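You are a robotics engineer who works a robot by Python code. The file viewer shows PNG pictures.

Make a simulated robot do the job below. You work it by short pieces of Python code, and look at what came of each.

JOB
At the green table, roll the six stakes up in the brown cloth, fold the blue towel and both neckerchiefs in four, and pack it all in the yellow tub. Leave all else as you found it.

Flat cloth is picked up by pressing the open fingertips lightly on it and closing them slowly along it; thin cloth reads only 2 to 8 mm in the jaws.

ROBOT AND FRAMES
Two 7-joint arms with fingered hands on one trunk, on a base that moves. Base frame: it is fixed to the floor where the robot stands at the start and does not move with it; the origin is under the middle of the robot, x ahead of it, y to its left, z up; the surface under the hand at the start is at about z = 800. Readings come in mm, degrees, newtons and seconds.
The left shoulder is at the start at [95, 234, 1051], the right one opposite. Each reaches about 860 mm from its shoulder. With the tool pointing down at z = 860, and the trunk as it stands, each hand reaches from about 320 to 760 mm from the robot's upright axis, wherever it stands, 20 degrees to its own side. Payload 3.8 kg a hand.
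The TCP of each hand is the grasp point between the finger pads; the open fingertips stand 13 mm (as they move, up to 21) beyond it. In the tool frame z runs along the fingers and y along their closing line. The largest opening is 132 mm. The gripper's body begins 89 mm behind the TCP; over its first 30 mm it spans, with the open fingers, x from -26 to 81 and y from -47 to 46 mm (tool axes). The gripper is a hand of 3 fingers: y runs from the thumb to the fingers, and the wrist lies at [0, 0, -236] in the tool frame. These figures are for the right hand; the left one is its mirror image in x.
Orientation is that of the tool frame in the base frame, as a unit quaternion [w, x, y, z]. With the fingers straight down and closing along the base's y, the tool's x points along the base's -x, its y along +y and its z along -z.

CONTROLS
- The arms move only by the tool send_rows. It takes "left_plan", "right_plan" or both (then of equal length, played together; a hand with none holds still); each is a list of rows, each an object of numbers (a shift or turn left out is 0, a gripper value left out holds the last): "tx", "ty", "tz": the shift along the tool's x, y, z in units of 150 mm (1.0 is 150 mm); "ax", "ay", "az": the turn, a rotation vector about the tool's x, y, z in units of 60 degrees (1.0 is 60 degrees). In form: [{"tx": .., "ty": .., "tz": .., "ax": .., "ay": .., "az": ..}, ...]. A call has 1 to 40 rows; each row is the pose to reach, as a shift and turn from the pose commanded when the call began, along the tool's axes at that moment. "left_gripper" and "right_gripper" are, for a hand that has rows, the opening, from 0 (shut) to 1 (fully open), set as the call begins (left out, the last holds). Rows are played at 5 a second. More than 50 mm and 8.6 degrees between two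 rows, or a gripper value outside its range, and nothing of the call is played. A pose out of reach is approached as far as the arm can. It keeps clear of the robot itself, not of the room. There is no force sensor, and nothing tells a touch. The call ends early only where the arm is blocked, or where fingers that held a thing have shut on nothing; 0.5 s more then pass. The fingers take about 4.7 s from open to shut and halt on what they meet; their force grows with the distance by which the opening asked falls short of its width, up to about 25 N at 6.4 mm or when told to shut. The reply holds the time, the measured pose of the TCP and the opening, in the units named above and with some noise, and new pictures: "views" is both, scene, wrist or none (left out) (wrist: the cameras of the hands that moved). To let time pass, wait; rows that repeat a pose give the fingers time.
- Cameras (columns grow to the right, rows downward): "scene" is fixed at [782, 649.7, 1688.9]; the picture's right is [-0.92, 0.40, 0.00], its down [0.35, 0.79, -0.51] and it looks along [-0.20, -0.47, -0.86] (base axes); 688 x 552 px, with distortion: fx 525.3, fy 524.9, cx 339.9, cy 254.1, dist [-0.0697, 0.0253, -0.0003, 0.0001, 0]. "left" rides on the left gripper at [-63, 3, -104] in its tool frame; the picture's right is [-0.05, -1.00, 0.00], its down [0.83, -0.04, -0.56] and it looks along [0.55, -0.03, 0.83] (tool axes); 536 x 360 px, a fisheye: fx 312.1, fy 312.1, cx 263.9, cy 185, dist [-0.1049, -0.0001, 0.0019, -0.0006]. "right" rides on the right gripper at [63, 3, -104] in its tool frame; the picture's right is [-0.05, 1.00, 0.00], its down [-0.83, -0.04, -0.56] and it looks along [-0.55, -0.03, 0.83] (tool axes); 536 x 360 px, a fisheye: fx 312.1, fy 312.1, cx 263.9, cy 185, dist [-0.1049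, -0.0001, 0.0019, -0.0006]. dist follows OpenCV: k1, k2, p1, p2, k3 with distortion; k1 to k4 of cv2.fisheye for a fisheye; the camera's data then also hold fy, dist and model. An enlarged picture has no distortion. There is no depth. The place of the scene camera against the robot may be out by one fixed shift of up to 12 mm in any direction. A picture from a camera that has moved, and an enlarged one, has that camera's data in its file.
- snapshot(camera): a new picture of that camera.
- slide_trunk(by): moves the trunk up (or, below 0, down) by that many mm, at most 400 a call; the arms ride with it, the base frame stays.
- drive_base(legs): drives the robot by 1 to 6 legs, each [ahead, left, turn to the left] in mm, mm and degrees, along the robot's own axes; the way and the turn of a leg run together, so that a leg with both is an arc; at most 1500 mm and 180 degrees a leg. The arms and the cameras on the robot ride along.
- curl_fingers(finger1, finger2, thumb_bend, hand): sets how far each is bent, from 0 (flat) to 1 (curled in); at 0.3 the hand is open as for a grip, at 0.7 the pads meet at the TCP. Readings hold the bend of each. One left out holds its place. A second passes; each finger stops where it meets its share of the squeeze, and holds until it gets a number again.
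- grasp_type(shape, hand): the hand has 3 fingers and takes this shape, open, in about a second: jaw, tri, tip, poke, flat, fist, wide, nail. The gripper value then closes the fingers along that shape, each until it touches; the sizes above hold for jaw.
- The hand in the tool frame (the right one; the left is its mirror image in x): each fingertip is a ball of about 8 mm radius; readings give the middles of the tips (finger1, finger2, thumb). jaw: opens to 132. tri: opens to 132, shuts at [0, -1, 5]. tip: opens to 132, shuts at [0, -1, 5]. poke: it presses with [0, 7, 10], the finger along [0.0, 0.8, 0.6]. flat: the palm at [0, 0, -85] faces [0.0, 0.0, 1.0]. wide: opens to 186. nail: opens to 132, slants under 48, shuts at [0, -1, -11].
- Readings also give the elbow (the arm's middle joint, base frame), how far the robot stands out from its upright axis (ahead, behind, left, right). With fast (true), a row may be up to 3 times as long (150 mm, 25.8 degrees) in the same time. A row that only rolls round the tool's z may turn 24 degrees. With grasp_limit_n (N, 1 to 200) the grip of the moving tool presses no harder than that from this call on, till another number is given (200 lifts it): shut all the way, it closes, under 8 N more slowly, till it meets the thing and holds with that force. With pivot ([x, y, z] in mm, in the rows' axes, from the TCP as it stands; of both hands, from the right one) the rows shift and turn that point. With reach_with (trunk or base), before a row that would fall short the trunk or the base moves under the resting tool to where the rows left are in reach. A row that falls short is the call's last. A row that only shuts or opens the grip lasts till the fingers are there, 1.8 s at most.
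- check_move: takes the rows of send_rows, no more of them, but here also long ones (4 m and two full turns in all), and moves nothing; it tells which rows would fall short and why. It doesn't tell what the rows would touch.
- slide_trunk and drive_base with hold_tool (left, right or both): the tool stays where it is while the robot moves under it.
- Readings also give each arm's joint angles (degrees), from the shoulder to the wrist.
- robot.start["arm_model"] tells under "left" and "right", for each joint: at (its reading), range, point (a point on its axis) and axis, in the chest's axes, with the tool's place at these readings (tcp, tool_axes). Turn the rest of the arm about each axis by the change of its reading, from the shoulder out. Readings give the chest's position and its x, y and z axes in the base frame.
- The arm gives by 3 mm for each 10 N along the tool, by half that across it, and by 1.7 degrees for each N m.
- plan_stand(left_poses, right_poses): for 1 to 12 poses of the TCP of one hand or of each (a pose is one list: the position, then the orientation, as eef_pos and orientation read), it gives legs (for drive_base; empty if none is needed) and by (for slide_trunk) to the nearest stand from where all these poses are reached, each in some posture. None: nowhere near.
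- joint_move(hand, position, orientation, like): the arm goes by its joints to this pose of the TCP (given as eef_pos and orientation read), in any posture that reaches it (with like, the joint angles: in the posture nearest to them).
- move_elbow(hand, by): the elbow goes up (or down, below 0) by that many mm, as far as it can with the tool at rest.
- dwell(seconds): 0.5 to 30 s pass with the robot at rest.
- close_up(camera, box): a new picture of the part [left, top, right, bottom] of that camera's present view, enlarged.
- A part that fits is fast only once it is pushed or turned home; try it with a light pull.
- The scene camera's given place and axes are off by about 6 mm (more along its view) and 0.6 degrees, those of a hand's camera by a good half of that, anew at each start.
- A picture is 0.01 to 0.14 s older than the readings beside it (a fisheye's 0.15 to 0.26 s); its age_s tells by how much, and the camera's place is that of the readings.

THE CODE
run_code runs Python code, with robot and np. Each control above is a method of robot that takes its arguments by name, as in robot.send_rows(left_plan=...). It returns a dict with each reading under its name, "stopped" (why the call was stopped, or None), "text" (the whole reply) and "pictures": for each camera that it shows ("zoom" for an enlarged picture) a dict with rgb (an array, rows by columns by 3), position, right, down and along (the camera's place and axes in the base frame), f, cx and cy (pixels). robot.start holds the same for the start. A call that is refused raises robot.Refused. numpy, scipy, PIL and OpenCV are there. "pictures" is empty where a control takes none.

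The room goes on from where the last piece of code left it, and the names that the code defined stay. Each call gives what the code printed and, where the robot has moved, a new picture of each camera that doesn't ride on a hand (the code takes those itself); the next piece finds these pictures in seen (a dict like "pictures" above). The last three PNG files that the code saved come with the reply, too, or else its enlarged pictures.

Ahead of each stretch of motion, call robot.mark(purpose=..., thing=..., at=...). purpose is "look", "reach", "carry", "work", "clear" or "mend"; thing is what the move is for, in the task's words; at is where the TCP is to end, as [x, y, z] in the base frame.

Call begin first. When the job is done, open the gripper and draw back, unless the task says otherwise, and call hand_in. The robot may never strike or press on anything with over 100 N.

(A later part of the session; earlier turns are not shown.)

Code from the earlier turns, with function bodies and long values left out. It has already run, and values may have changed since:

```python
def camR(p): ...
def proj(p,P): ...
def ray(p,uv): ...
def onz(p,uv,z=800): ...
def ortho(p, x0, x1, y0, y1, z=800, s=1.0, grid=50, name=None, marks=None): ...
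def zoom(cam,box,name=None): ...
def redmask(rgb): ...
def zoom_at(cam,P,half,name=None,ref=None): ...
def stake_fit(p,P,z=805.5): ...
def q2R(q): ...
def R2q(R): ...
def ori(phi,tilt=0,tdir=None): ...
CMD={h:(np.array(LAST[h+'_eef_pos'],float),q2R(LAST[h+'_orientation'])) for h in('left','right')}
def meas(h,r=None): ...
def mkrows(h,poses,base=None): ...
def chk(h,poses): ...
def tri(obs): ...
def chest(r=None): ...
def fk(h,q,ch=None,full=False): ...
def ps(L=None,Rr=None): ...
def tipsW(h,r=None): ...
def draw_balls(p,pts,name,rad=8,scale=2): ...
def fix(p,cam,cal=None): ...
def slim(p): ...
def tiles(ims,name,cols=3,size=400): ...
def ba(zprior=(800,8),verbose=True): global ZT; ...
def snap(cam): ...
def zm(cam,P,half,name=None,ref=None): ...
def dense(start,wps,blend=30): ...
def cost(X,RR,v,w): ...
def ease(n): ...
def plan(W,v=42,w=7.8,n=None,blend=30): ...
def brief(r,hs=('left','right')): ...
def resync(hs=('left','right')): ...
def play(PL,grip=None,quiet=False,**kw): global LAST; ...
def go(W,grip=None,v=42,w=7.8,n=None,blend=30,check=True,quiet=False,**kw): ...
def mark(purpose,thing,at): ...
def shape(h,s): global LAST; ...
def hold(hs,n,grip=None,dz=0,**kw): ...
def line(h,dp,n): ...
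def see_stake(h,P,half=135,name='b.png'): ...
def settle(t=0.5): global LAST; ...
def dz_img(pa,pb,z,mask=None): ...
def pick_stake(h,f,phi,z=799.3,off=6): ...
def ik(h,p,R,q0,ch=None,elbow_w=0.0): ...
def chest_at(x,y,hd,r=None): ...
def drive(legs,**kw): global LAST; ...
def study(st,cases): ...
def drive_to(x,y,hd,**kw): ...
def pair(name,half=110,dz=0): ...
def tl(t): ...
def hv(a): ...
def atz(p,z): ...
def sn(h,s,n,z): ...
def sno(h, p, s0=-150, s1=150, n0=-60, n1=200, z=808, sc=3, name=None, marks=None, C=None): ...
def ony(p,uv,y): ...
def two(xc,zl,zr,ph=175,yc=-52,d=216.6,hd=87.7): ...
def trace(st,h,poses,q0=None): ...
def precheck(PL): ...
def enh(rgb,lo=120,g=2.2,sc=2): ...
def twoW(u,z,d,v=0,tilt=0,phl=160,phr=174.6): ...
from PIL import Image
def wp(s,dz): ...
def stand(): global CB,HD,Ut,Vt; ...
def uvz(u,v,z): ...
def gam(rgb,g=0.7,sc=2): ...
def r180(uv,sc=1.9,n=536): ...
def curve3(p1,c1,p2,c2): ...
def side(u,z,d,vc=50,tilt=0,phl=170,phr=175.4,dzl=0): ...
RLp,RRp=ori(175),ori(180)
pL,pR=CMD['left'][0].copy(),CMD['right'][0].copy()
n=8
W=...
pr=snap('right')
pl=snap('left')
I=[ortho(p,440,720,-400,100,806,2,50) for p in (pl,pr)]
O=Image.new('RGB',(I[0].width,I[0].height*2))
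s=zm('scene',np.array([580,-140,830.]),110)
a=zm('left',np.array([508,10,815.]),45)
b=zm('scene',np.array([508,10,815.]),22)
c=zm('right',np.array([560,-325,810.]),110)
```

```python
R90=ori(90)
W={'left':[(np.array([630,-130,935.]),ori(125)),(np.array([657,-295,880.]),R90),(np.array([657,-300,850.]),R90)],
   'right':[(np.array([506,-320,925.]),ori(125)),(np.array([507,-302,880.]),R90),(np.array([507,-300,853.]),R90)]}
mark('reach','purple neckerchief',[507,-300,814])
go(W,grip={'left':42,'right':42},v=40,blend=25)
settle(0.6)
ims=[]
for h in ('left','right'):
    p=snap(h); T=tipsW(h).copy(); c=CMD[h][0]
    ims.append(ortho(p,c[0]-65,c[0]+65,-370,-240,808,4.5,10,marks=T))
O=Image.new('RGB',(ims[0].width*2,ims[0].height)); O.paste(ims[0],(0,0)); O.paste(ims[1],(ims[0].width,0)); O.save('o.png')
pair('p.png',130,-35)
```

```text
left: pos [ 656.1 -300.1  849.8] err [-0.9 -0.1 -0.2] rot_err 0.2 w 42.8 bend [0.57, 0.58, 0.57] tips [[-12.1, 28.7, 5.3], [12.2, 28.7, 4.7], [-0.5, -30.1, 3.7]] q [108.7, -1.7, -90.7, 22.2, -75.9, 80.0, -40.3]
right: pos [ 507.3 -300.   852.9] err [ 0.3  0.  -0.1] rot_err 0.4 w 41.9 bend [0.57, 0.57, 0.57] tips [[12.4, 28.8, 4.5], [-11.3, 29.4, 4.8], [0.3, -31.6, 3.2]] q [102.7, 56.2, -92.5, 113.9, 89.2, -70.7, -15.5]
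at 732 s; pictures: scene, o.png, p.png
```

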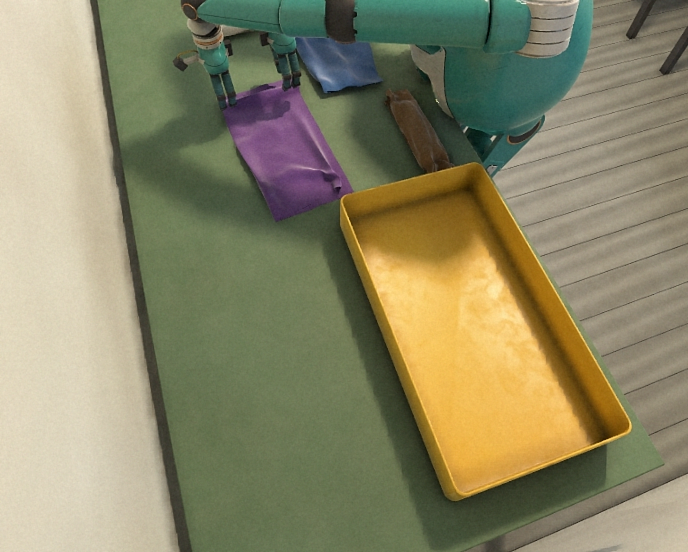

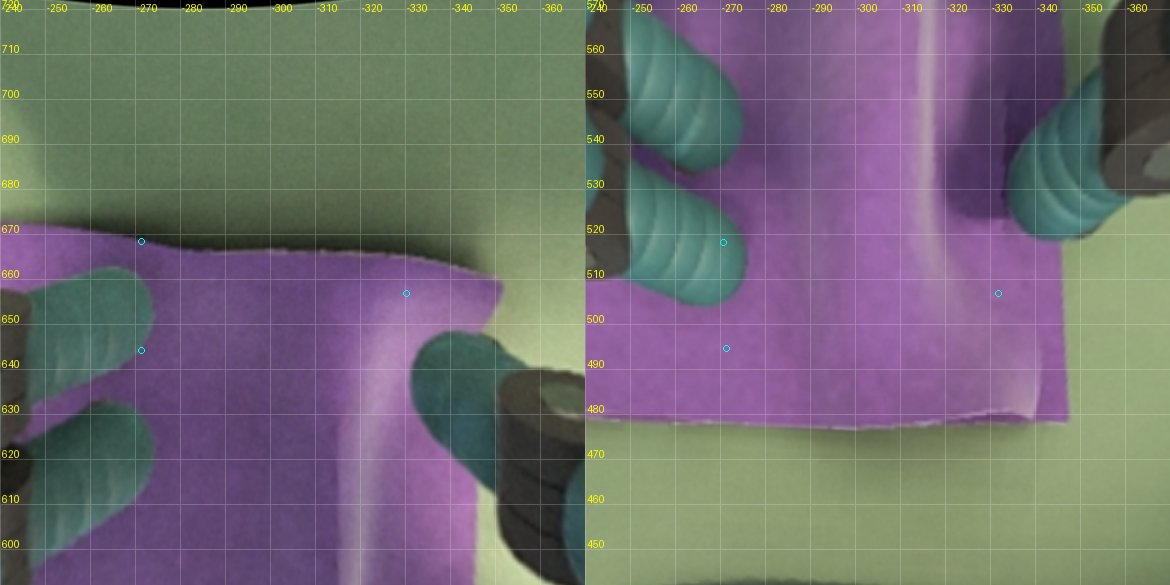

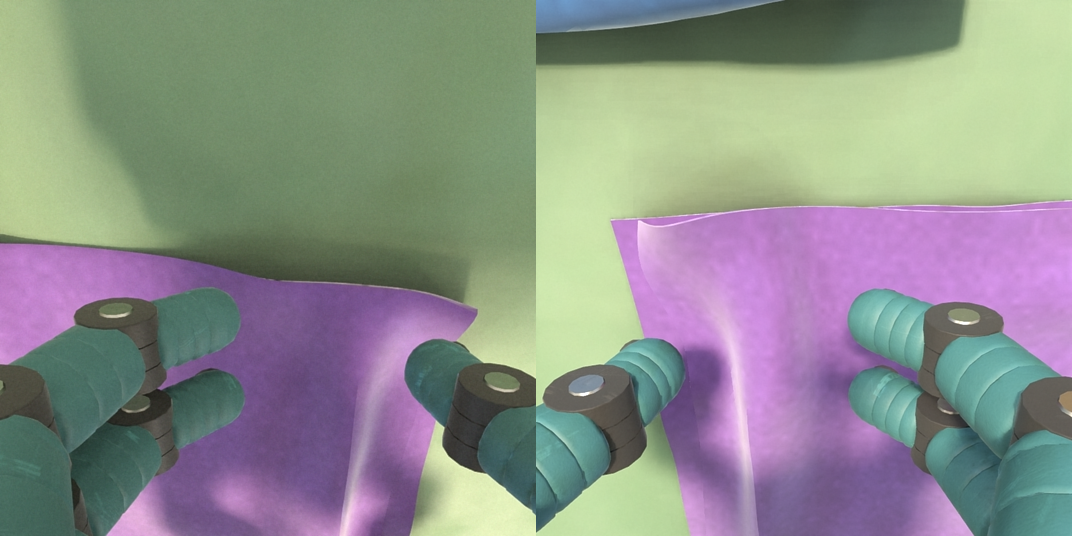

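```python
pL=np.array([653,-300,0.]);pR=np.array([503,-298,0.])
PL={'left':[(atz(pL,z),R90) for z in (836,824,816,812,811.5)],'right':[(atz(pR,z+3),R90) for z in (836,824,816,812,811.5)]}
ok=precheck(PL); print(ok)
if ok:
    play(PL)
    hold(['left','right'],10,{'left':0,'right':0})
    settle(); pair('p.png',110,0)
```

```text
True
left: pos [ 652.6 -300.2  814. ] err [-0.4 -0.2  2.5] rot_err 0.3 w 43.4 bend [0.57, 0.57, 0.57] tips [[-12.1, 28.7, 5.3], [12.2, 28.7, 4.7], [-0.5, -30.1, 3.7]] q [105.2, -5.7, -91.5, 15.9, -76.8, 77.6, -43.1]
right: pos [ 503.2 -298.4  817. ] err [ 0.2 -0.4  2.5] rot_err 0.2 w 42.5 bend [0.58, 0.57, 0.57] tips [[12.0, 28.6, 4.9], [-11.3, 29.4, 4.8], [0.3, -31.6, 3.2]] q [98.9, 53.9, -94.0, 112.7, 84.5, -68.3, -14.2]
left: pos [ 652.7 -300.1  813.5] err [-0.3 -0.1  2. ] rot_err 0.3 w 0.0 bend [0.73, 0.73, 0.7] tips [[-13.0, 0.3, 5.5], [12.0, 1.3, 4.3], [0.0, -3.5, 3.0]] q [105.2, -5.8, -91.5, 15.9, -76.9, 77.6, -43.1]
right: pos [ 504.  -297.2  817.5] err [1.  0.8 3. ] rot_err 0.4 w 0.0 bend [0.71, 0.72, 0.68] tips [[11.9, 6.1, 3.5], [-11.3, 2.7, 6.0], [-0.2, -11.9, 3.4]] q [99.0, 54.0, -94.0, 113.0, 84.2, -68.1, -13.9]
at 738 s; pictures: scene, p.png
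```

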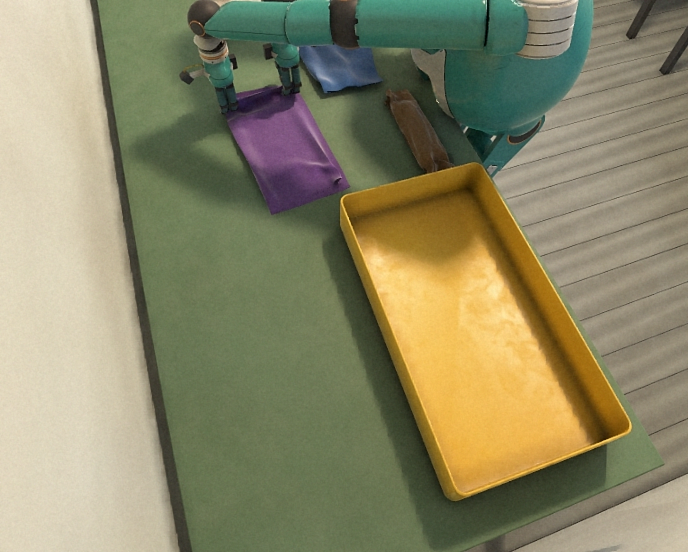

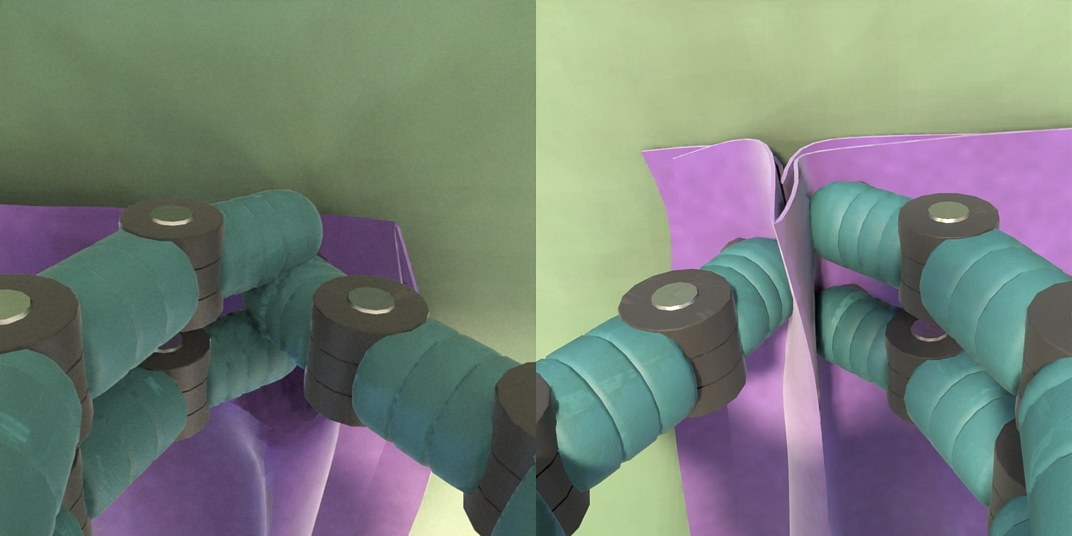

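```python
R0=ori(0)
mark('mend','purple neckerchief',[640,-300,850])
W={'left':[(np.array([652,-300,835.]),ori(80)),(np.array([642,-298,862.]),ori(40)),(np.array([638,-298,862.]),R0)]}
go(W,grip={'left':44},v=30,blend=10)
settle()
p=snap('left'); T=tipsW('left').copy()
ortho(p,570,710,-370,-230,808,6,10,'o.png',marks=T)
a=zm('left',np.array([645,-305,810.]),120); gam(a['rgb'],0.7,1.7).save('a.png')
```

```text
left: pos [ 637.4 -298.6  862.1] err [-0.6 -0.6  0.1] rot_err 0.1 w 43.0 bend [0.57, 0.57, 0.57] tips [[-11.7, 31.0, 5.5], [12.4, 30.2, 4.7], [0.0, -31.9, 3.8]] q [109.0, 6.0, -87.7, 39.7, -79.8, 79.9, -120.2]
at 742 s; pictures: scene, o.png, a.png
```

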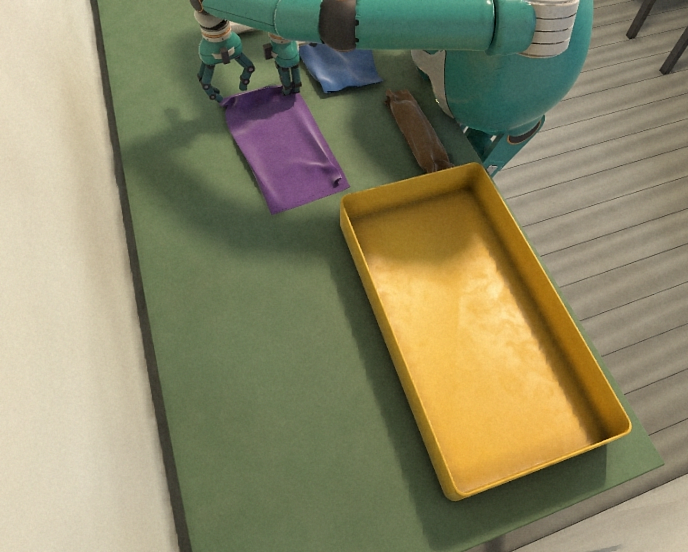

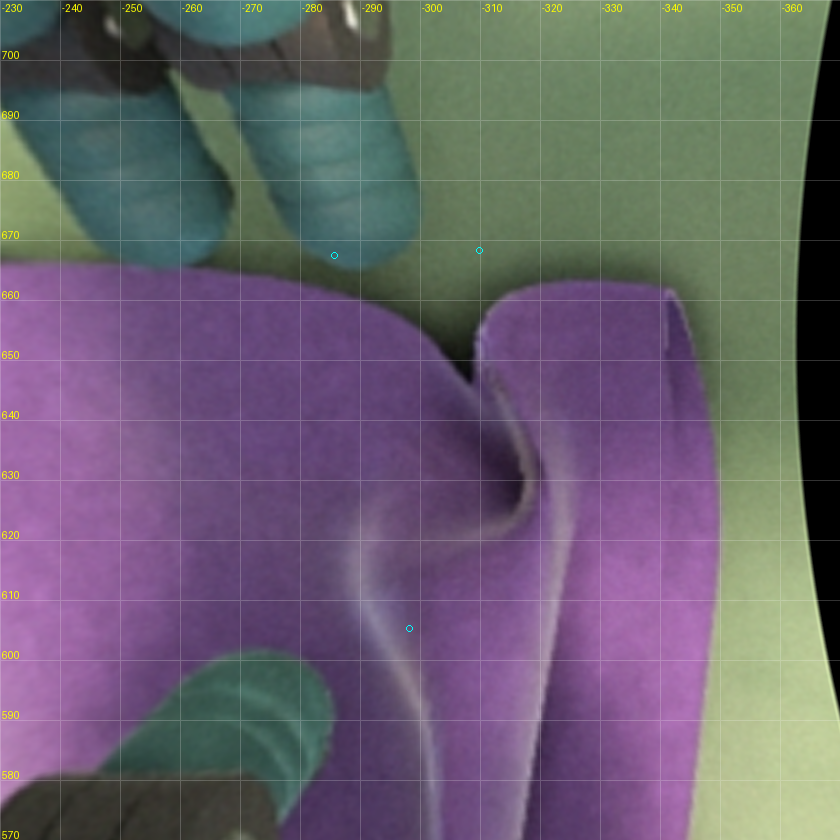

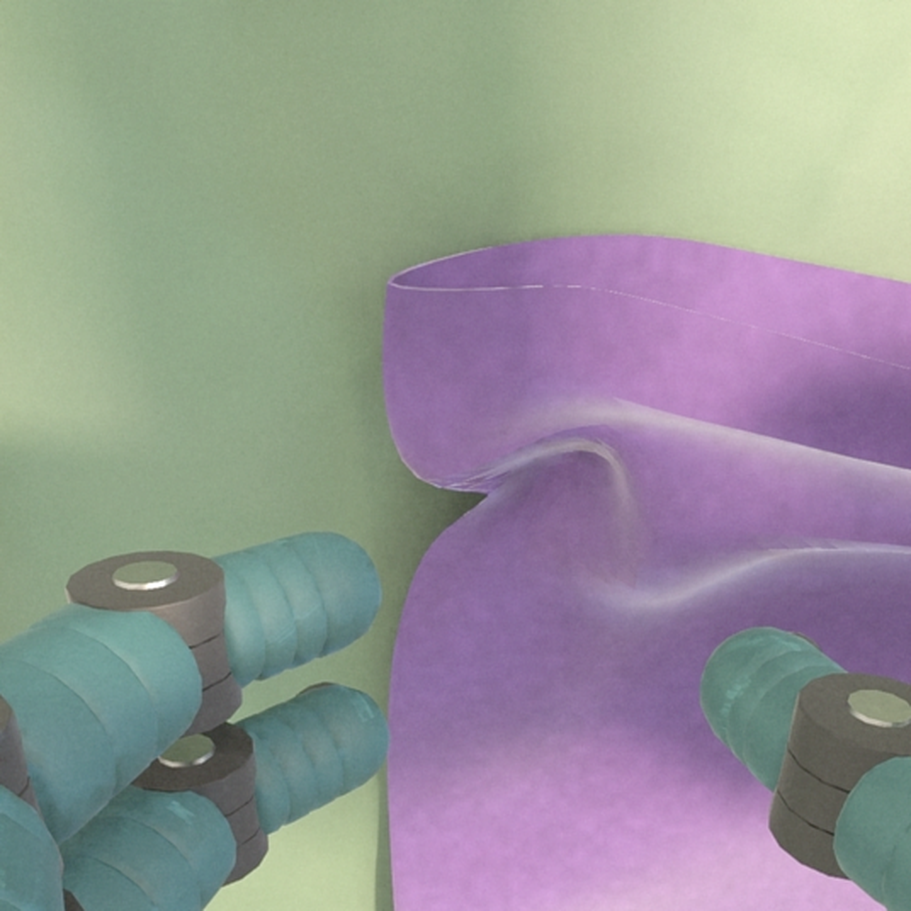

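```python
pL=np.array([638,-321,0.])
PL={'left':[(np.array([638,-312,850.]),R0)]+[(atz(pL,z),R0) for z in (836,824,816,812,811)]}
ok=precheck(PL); print(ok)
if ok:
    mark('mend','purple neckerchief',[638,-321,811])
    play(PL)
    hold(['left'],10,{'left':0})
    settle()
    a=zm('left',CMD['left'][0],110); gam(a['rgb'],0.65,1.7).save('a.png')
    b=zm('scene',CMD['left'][0]+[-20,0,10],30); gam(b['rgb'],0.6,1.4).save('b.png')
```

```text
True
left: pos [ 635.3 -320.6  815.4] err [-2.7  0.4  4.4] rot_err 0.3 w 44.3 bend [0.57, 0.57, 0.57] tips [[-11.7, 31.0, 5.5], [12.4, 30.2, 4.7], [0.0, -31.9, 3.8]] q [105.4, -9.4, -87.9, 12.9, -80.0, 78.7, -132.2]
left: pos [ 633.6 -320.8  813.5] err [-4.4  0.2  2.5] rot_err 0.4 w 11.9 bend [0.75, 0.76, 0.6] tips [[-11.7, -4.0, 1.6], [11.9, -4.7, 1.7], [0.0, -22.2, 1.8]] q [105.3, -9.4, -88.0, 13.1, -80.0, 78.7, -132.2]
at 748 s; pictures: scene, a.png, b.png
```

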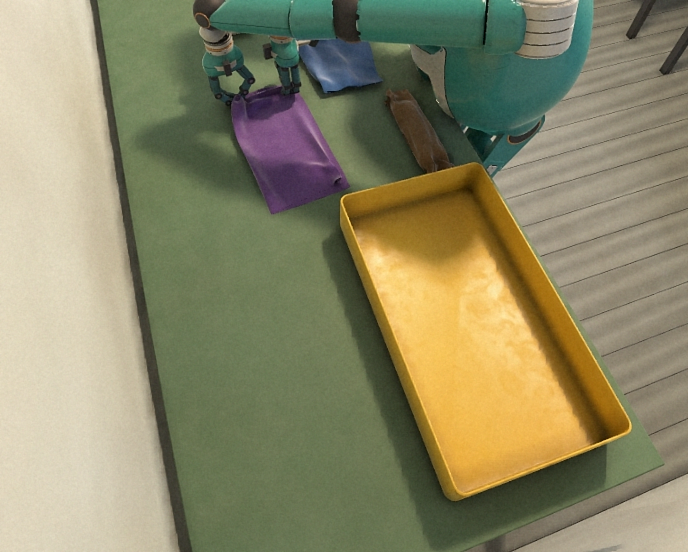

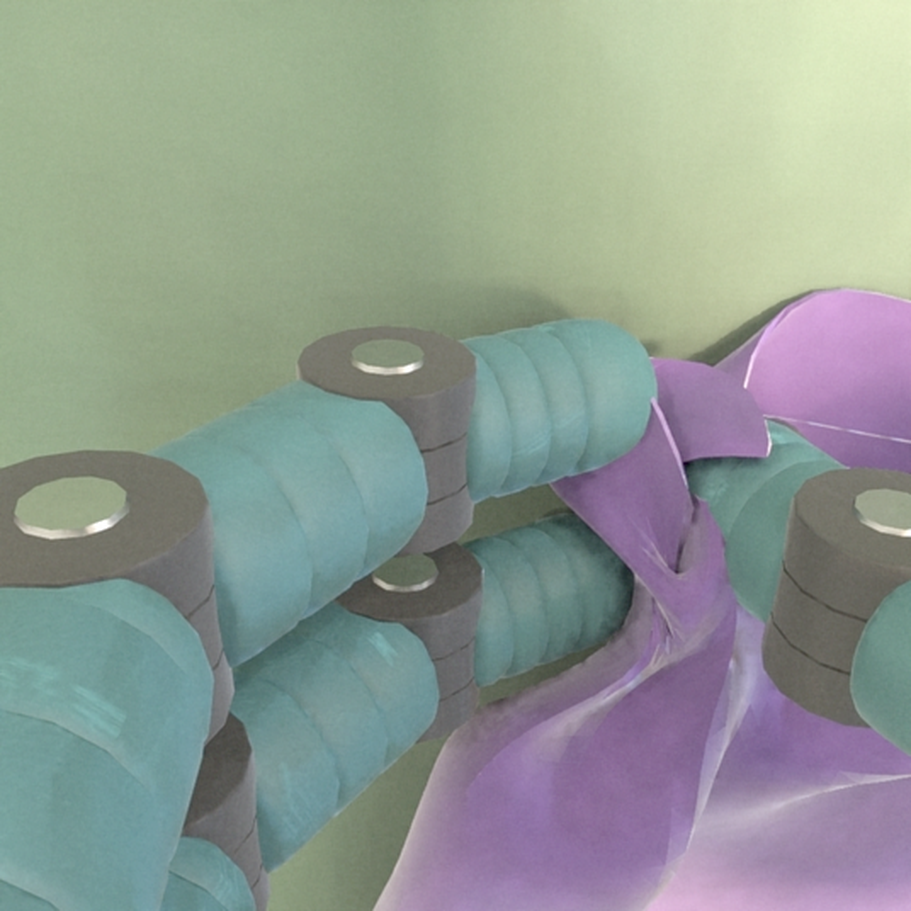

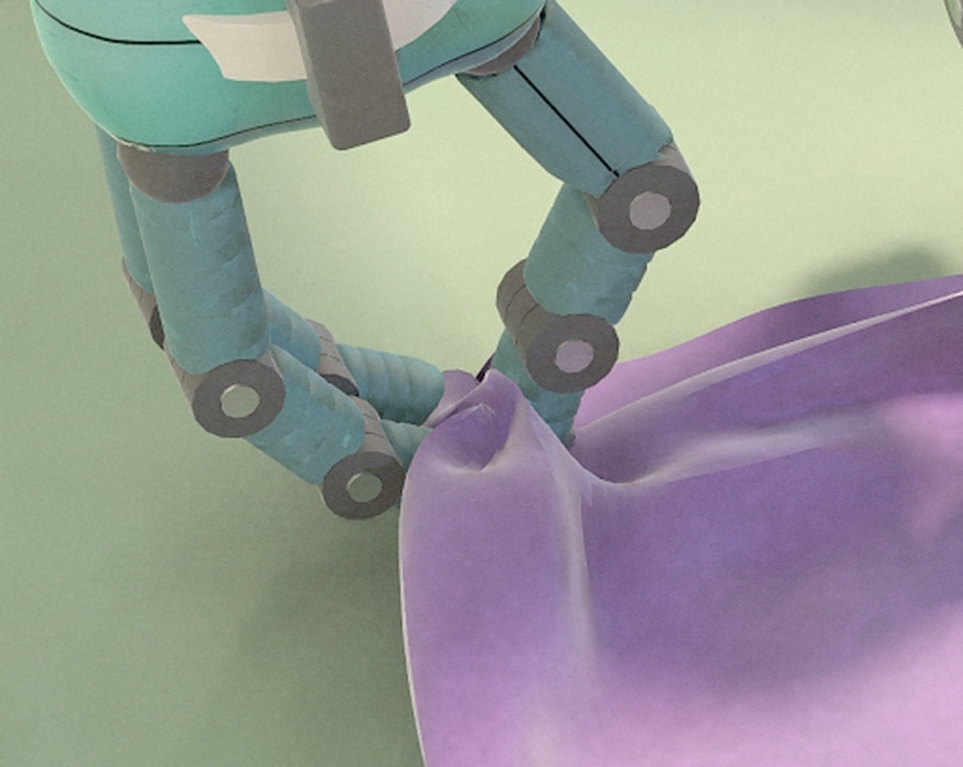

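```python
W={'left':[(np.array([633,-315,850.]),R0),(np.array([631,-265,1000.]),R0),(np.array([631,-222,1130.]),R0),(np.array([631,-228,1205.]),R0)],
   'right':[(np.array([505,-294,850.]),R90),(np.array([506,-250,990.]),R90),(np.array([506,-215,1115.]),R90),(np.array([506,-223,1188.]),R90)]}
mark('work','purple neckerchief',W['right'][-1][0])
go(W,v=30,blend=25)
settle(1.0)
pr=snap('right');pl=snap('left')
gam(pr['rgb']).save('r.png');gam(pl['rgb']).save('l.png')
s=zm('scene',np.array([570,-225,940.]),85); gam(s['rgb'],0.7,1.6).save('s.png'); PS=s
```

```text
left: pos [ 630.3 -228.4 1205.4] err [-0.7 -0.4  0.4] rot_err 0.4 w 6.5 bend [0.75, 0.75, 0.62] tips [[-12.4, -4.4, 3.0], [12.4, -4.4, 3.0], [0.1, -21.2, 3.7]] q [137.7, 17.0, -78.5, 27.5, -69.7, 112.1, -130.7]
right: pos [ 505.7 -223.4 1188.8] err [-0.3 -0.4  0.8] rot_err 0.5 w 0.0 bend [0.71, 0.72, 0.68] tips [[11.9, 4.6, 4.9], [-11.3, 2.7, 6.0], [-0.2, -11.9, 3.4]] q [134.8, 50.0, -74.5, 90.7, 122.7, -102.5, -19.8]
at 753 s; pictures: scene, r.png, l.png, s.png
```

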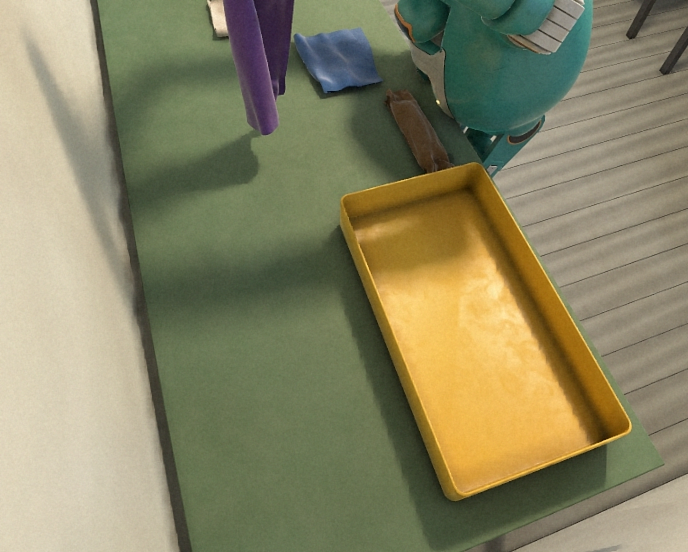

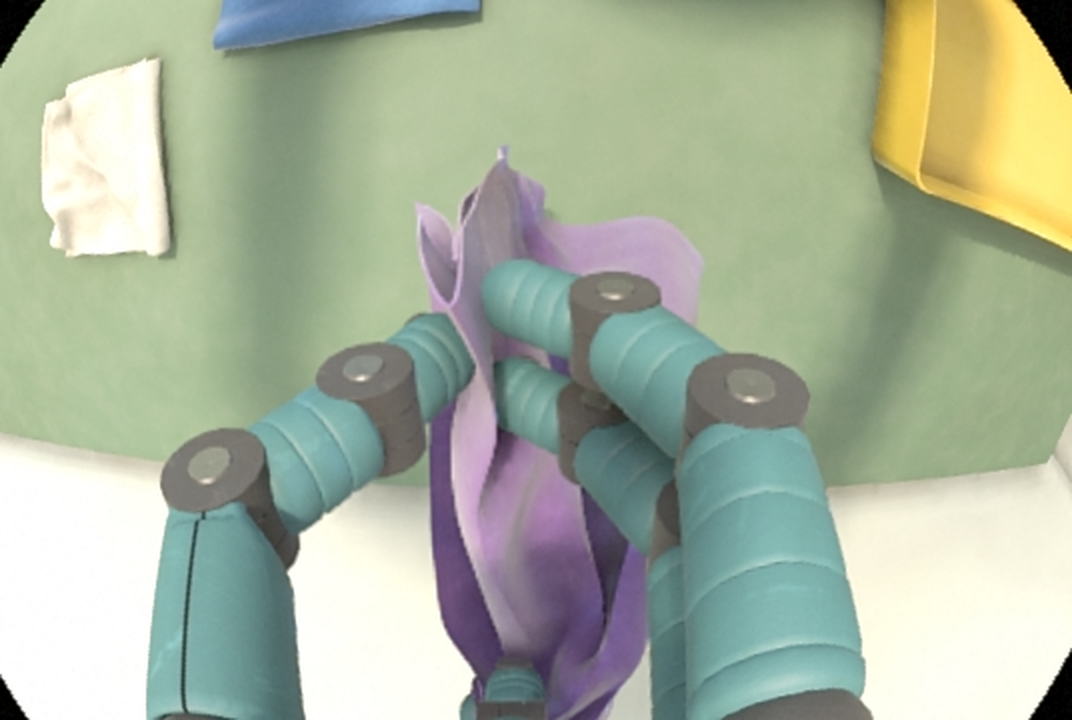

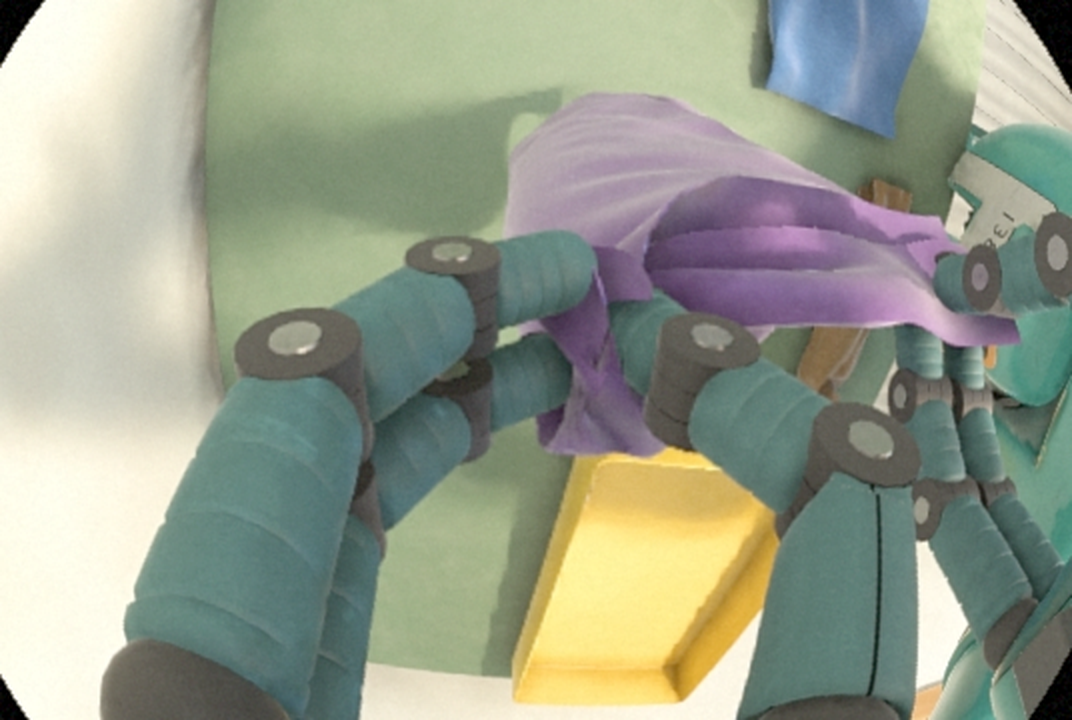

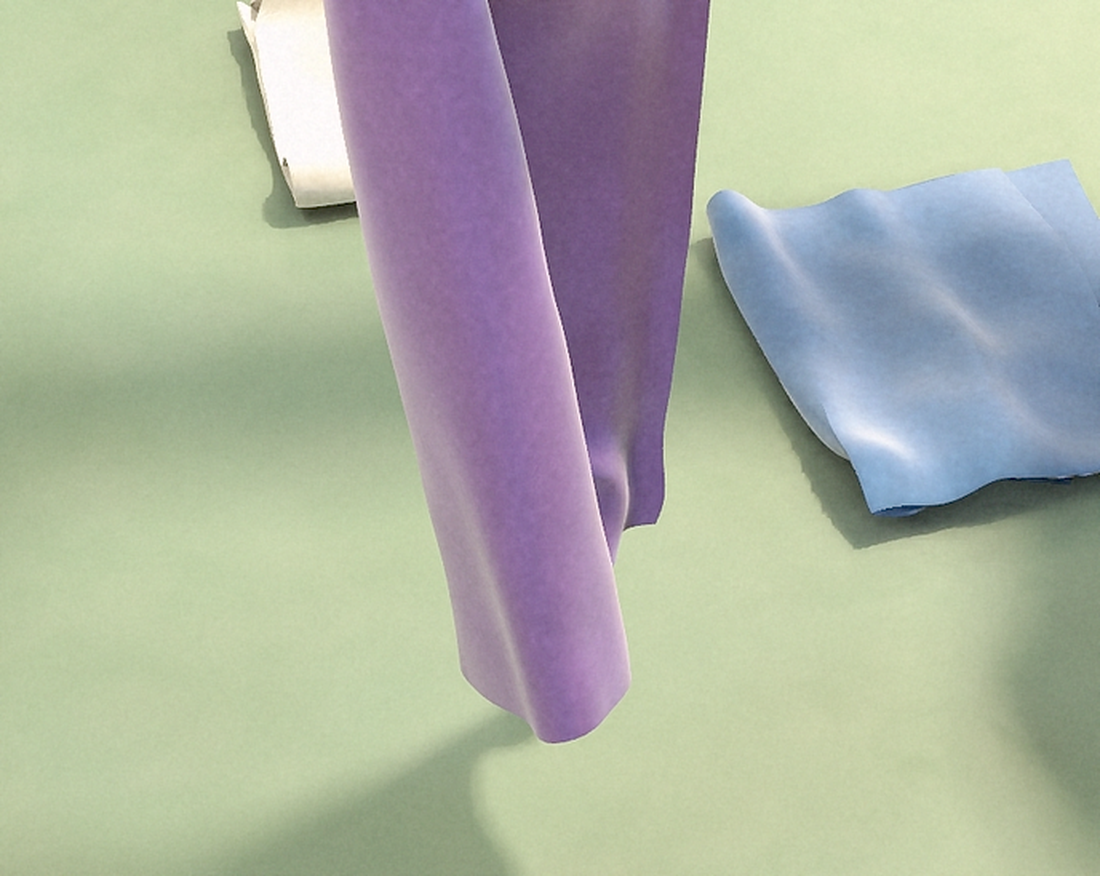

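```python
RT=ori(0,55,-90)
W={'left':[(np.array([638,-232,1208.]),RT)],'right':[(np.array([505,-223,1188.]),R90)]}
ok=precheck(plan(W,30,7.5,None,25)); print(ok)
if ok:
    mark('work','purple neckerchief',W['left'][-1][0])
    go(W,v=30,w=7.0)
    settle(1.2)
    pr=snap('right');pl=snap('left')
    gam(pr['rgb']).save('r.png');gam(pl['rgb']).save('l.png')
    s=zm('scene',np.array([570,-225,940.]),85); gam(s['rgb'],0.7,1.6).save('s.png'); PS=s
```

```text
True
left: pos [ 637.4 -231.3 1208.4] err [-0.6  0.7  0.4] rot_err 0.1 w 6.1 bend [0.75, 0.75, 0.62] tips [[-12.4, -4.4, 3.0], [12.4, -4.4, 3.0], [0.1, -21.2, 3.7]] q [108.0, 51.9, -55.4, 80.6, -56.2, 64.0, -120.8]
right: pos [ 505.8 -223.4 1188.3] err [ 0.8 -0.4  0.3] rot_err 0.4 w 0.0 bend [0.71, 0.72, 0.68] tips [[11.9, 4.6, 4.9], [-11.3, 2.7, 6.0], [-0.2, -11.9, 3.4]] q [134.3, 49.9, -74.7, 90.9, 122.5, -102.2, -19.8]
at 757 s; pictures: scene, r.png, l.png, s.png
```

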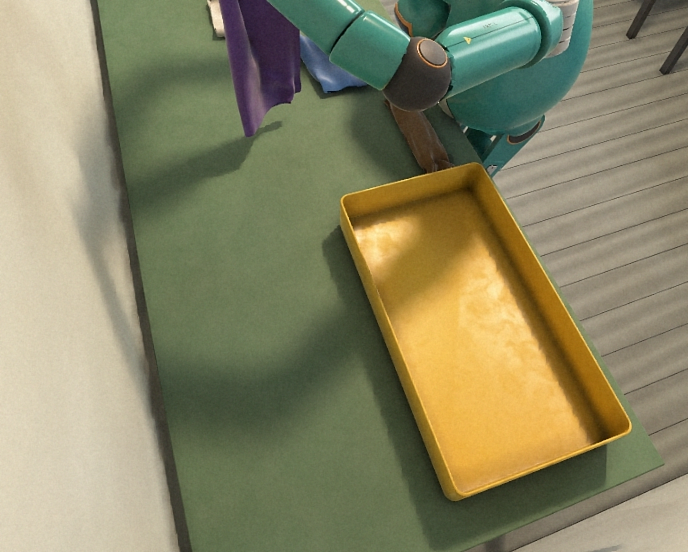

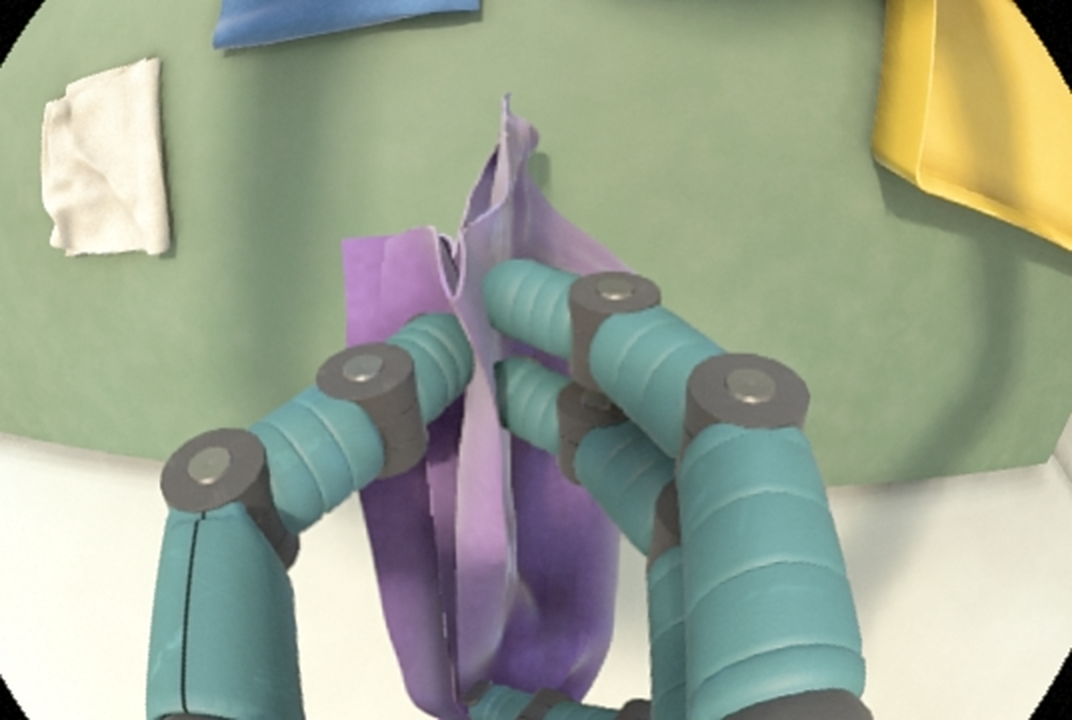

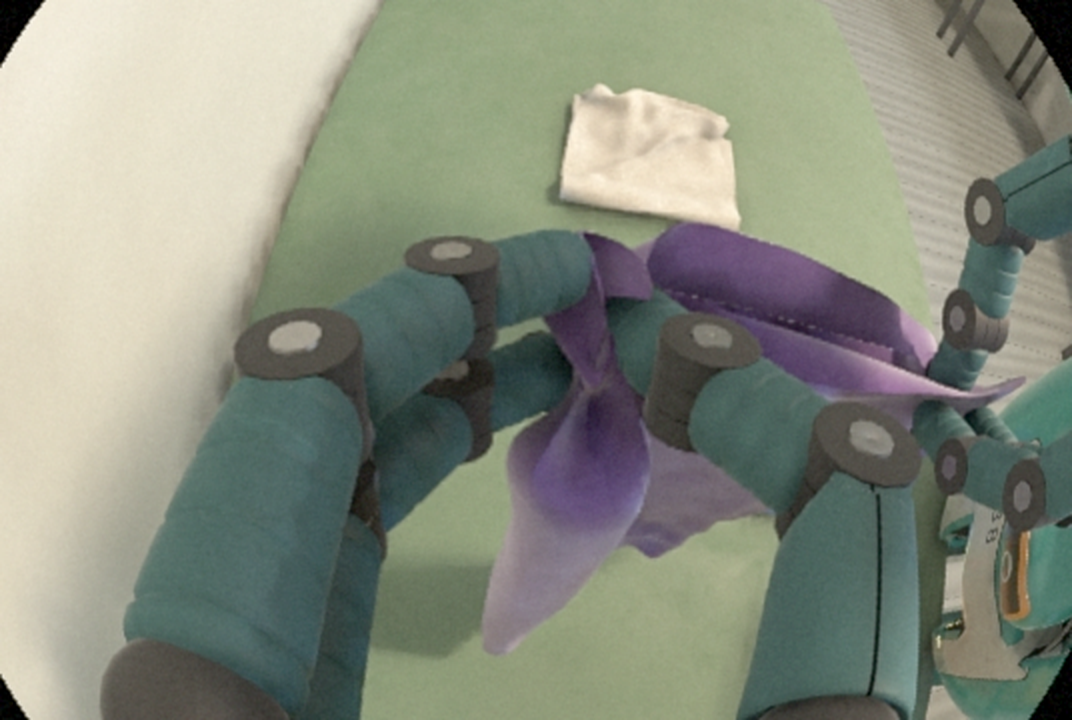

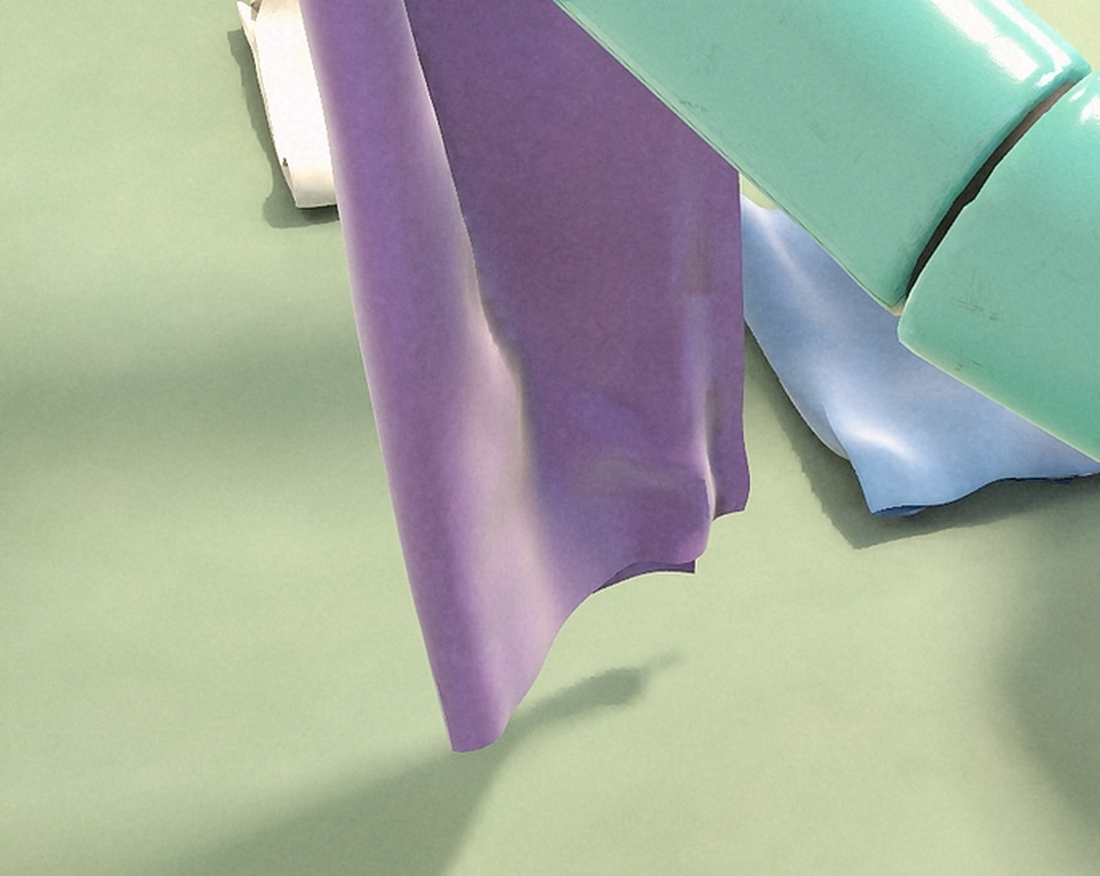

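```python
print(tri([(PS,np.array([455,750])/1.6),(pl,np.array([495,653])/2.)]))
print(tri([(PS,np.array([745,510])/1.6),(pr,np.array([506,95])/2.)]))
for uv in [(497,150),(535,135),(506,95)]:
  for us in [(695,572),(703,550)]:
    print(uv,us,tri([(PS,np.array(us)/1.6),(pr,np.array(uv)/2.)]))
a=zm('right',np.array([510,-235,850.]),45); gam(a['rgb'],0.7,1.7).rotate(180).save('a.png'); PRa=a
b=zm('left',np.array([560,-225,850.]),85); gam(b['rgb'],0.65,1.7).save('b.png'); PLb=b
c=zm('scene',np.array([560,-215,860.]),42); gam(c['rgb'],0.6,1.5).save('c.png'); PSc=c
```

```text
(array([ 646.3, -139.7,  871.5]), [5.509542160495805, 5.509542160495852])
(array([ 495.7, -230. ,  862.3]), [1.6424349443015174, 1.6424349443015132])
(497, 150) (695, 572) (array([ 530.8, -233.9,  841.5]), [13.223796478204125, 13.22379647820428])
(497, 150) (703, 550) (array([ 527.4, -232.8,  853.7]), [13.994235971343713, 13.994235971343736])
(535, 135) (695, 572) (array([ 527.1, -211. ,  856.3]), [2.434141842176742, 2.4341418421766816])
(535, 135) (703, 550) (array([ 523.8, -210.6,  867.7]), [3.478384157754766, 3.47838415775466])
(506, 95) (695, 572) (array([ 509.1, -235.2,  826.9]), [7.88695776965923, 7.886957769659187])
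(506, 95) (703, 550) (array([ 506.2, -234.2,  839.3]), [6.527377678330403, 6.527377678330449])
at 757 s; pictures: a.png, b.png, c.png
```

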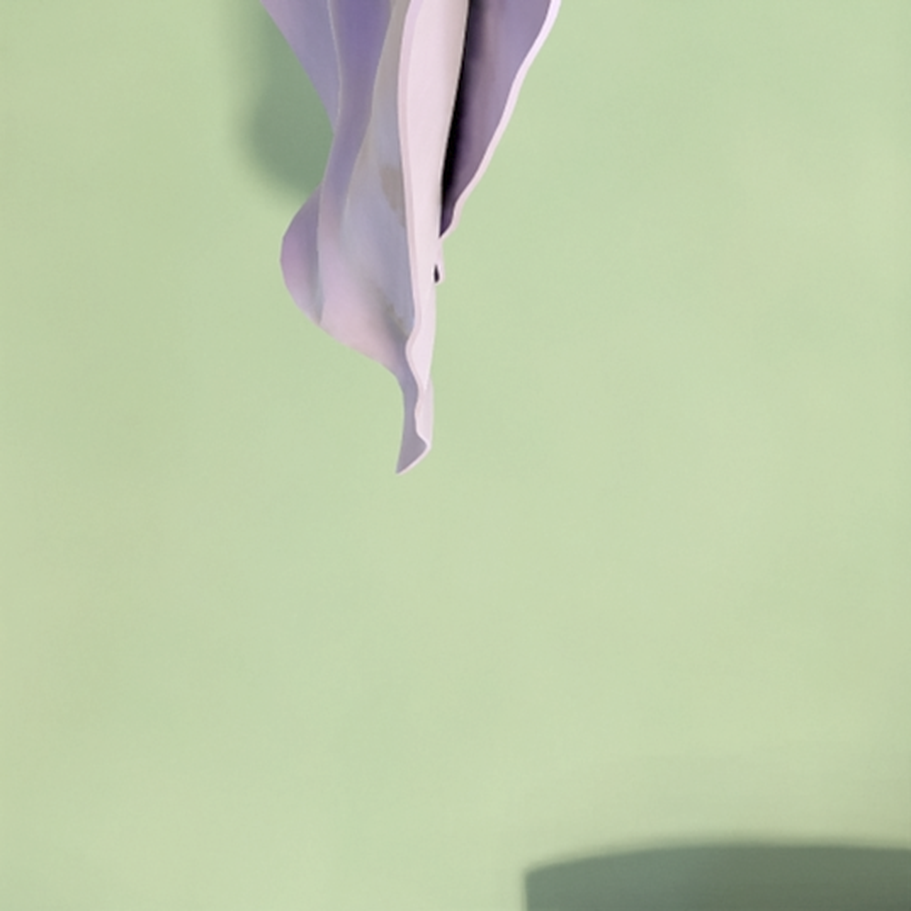

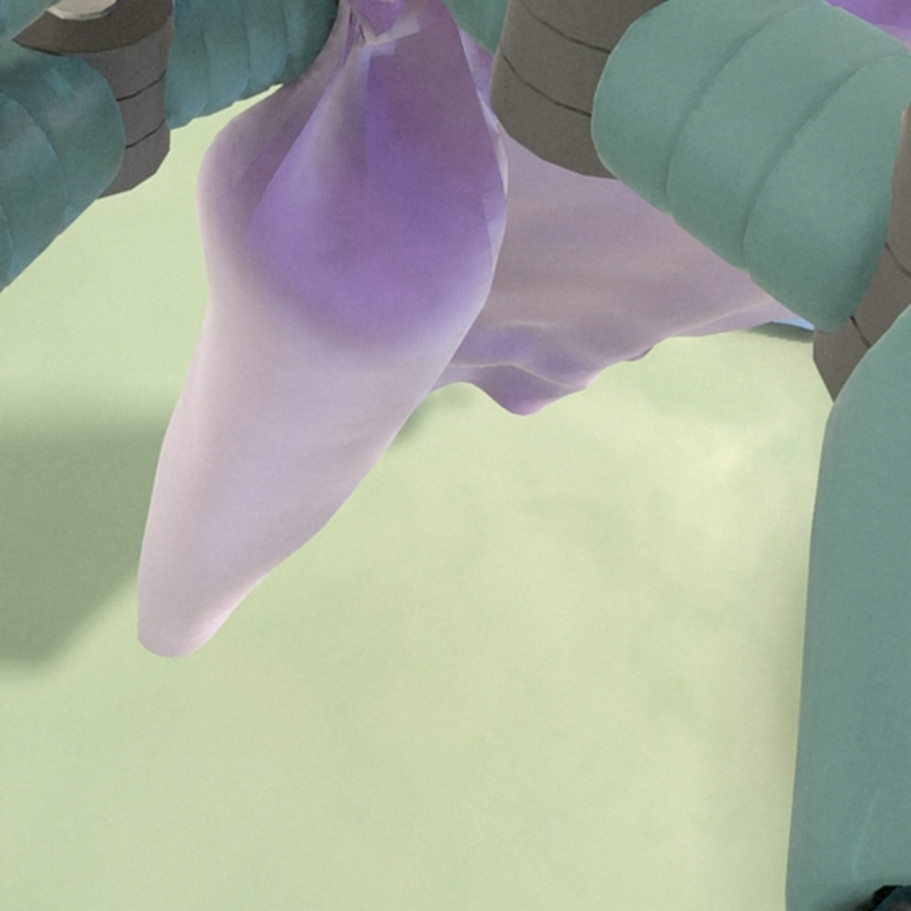

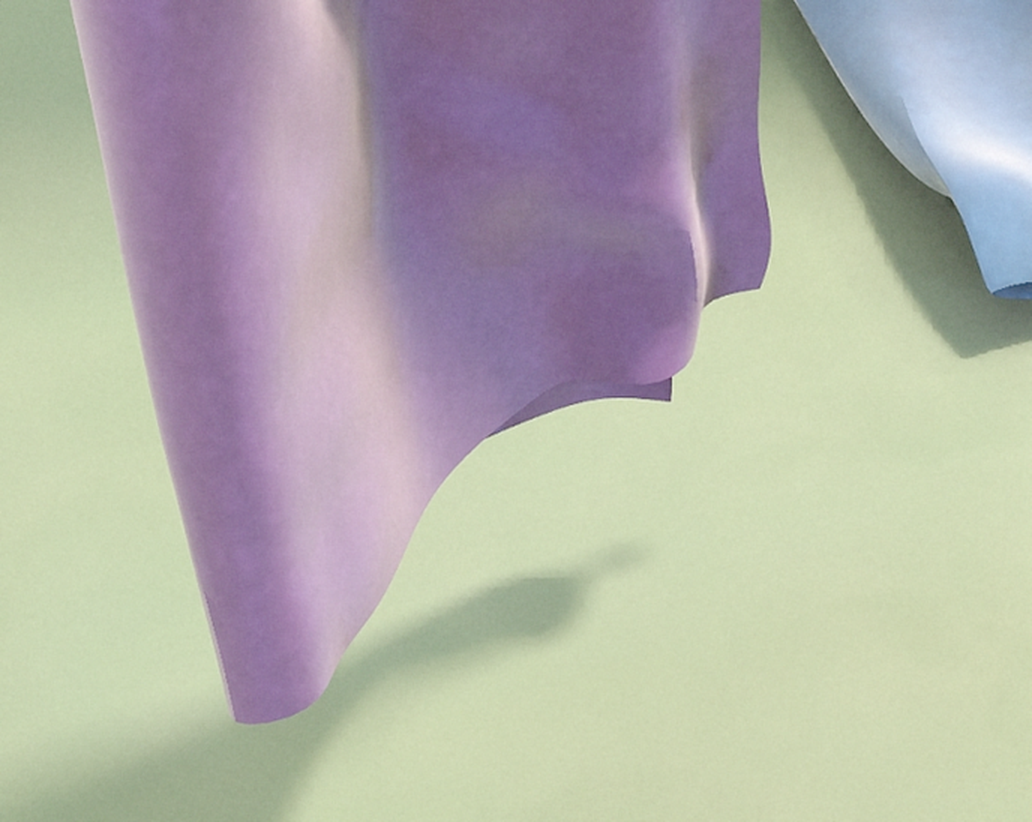

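```python
def Lr(phi,t): return ori(phi,t,phi-90)
Wl=[((656,-300,1192),Lr(-25,58)),((630,-215,1152),Lr(-25,55)),((622,-130,1100),Lr(-18,50)),((630,-25,968),Lr(-8,35))]
Wr=[((526,-268,1178),ori(80)),((500,-185,1140),ori(80)),((492,-108,1085),ori(83)),((499,-12,950),R90)]
W={'left':[(np.array(p,float),R) for p,R in Wl],'right':[(np.array(p,float),R) for p,R in Wr]}
ok=precheck(plan(W,26,7.0,None,25)); print(ok)
if ok:
    mark('work','purple neckerchief',Wr[-1][0])
    go(W,v=24,w=6,blend=25)
    settle(0.8)
    pr=snap('right');pl=snap('left')
    gam(pl['rgb']).save('l.png')
    ortho(pr,420,720,-300,50,805,2.5,50,'o.png')
    s=zm('scene',np.array([570,-110,840.]),75); gam(s['rgb'],0.7,1.6).save('s.png'); PS=s
```

```text
True
left: pos [629.8 -25.6 967.5] err [-0.2 -0.6 -0.5] rot_err 0.3 w 6.5 bend [0.75, 0.75, 0.61] tips [[-12.0, -4.8, 2.4], [12.2, -4.7, 2.9], [-0.6, -21.5, 3.9]] q [82.8, 69.4, -58.3, 91.3, -62.1, 72.0, -147.0]
right: pos [498.5 -12.4 950.1] err [-0.5 -0.4  0.1] rot_err 0.1 w 0.0 bend [0.71, 0.72, 0.68] tips [[12.0, 6.1, 5.5], [-11.3, 2.7, 6.0], [-0.2, -11.9, 3.4]] q [123.2, 12.2, -86.6, 77.8, 106.9, -78.8, -5.7]
at 762 s; pictures: scene, l.png, o.png, s.png
```

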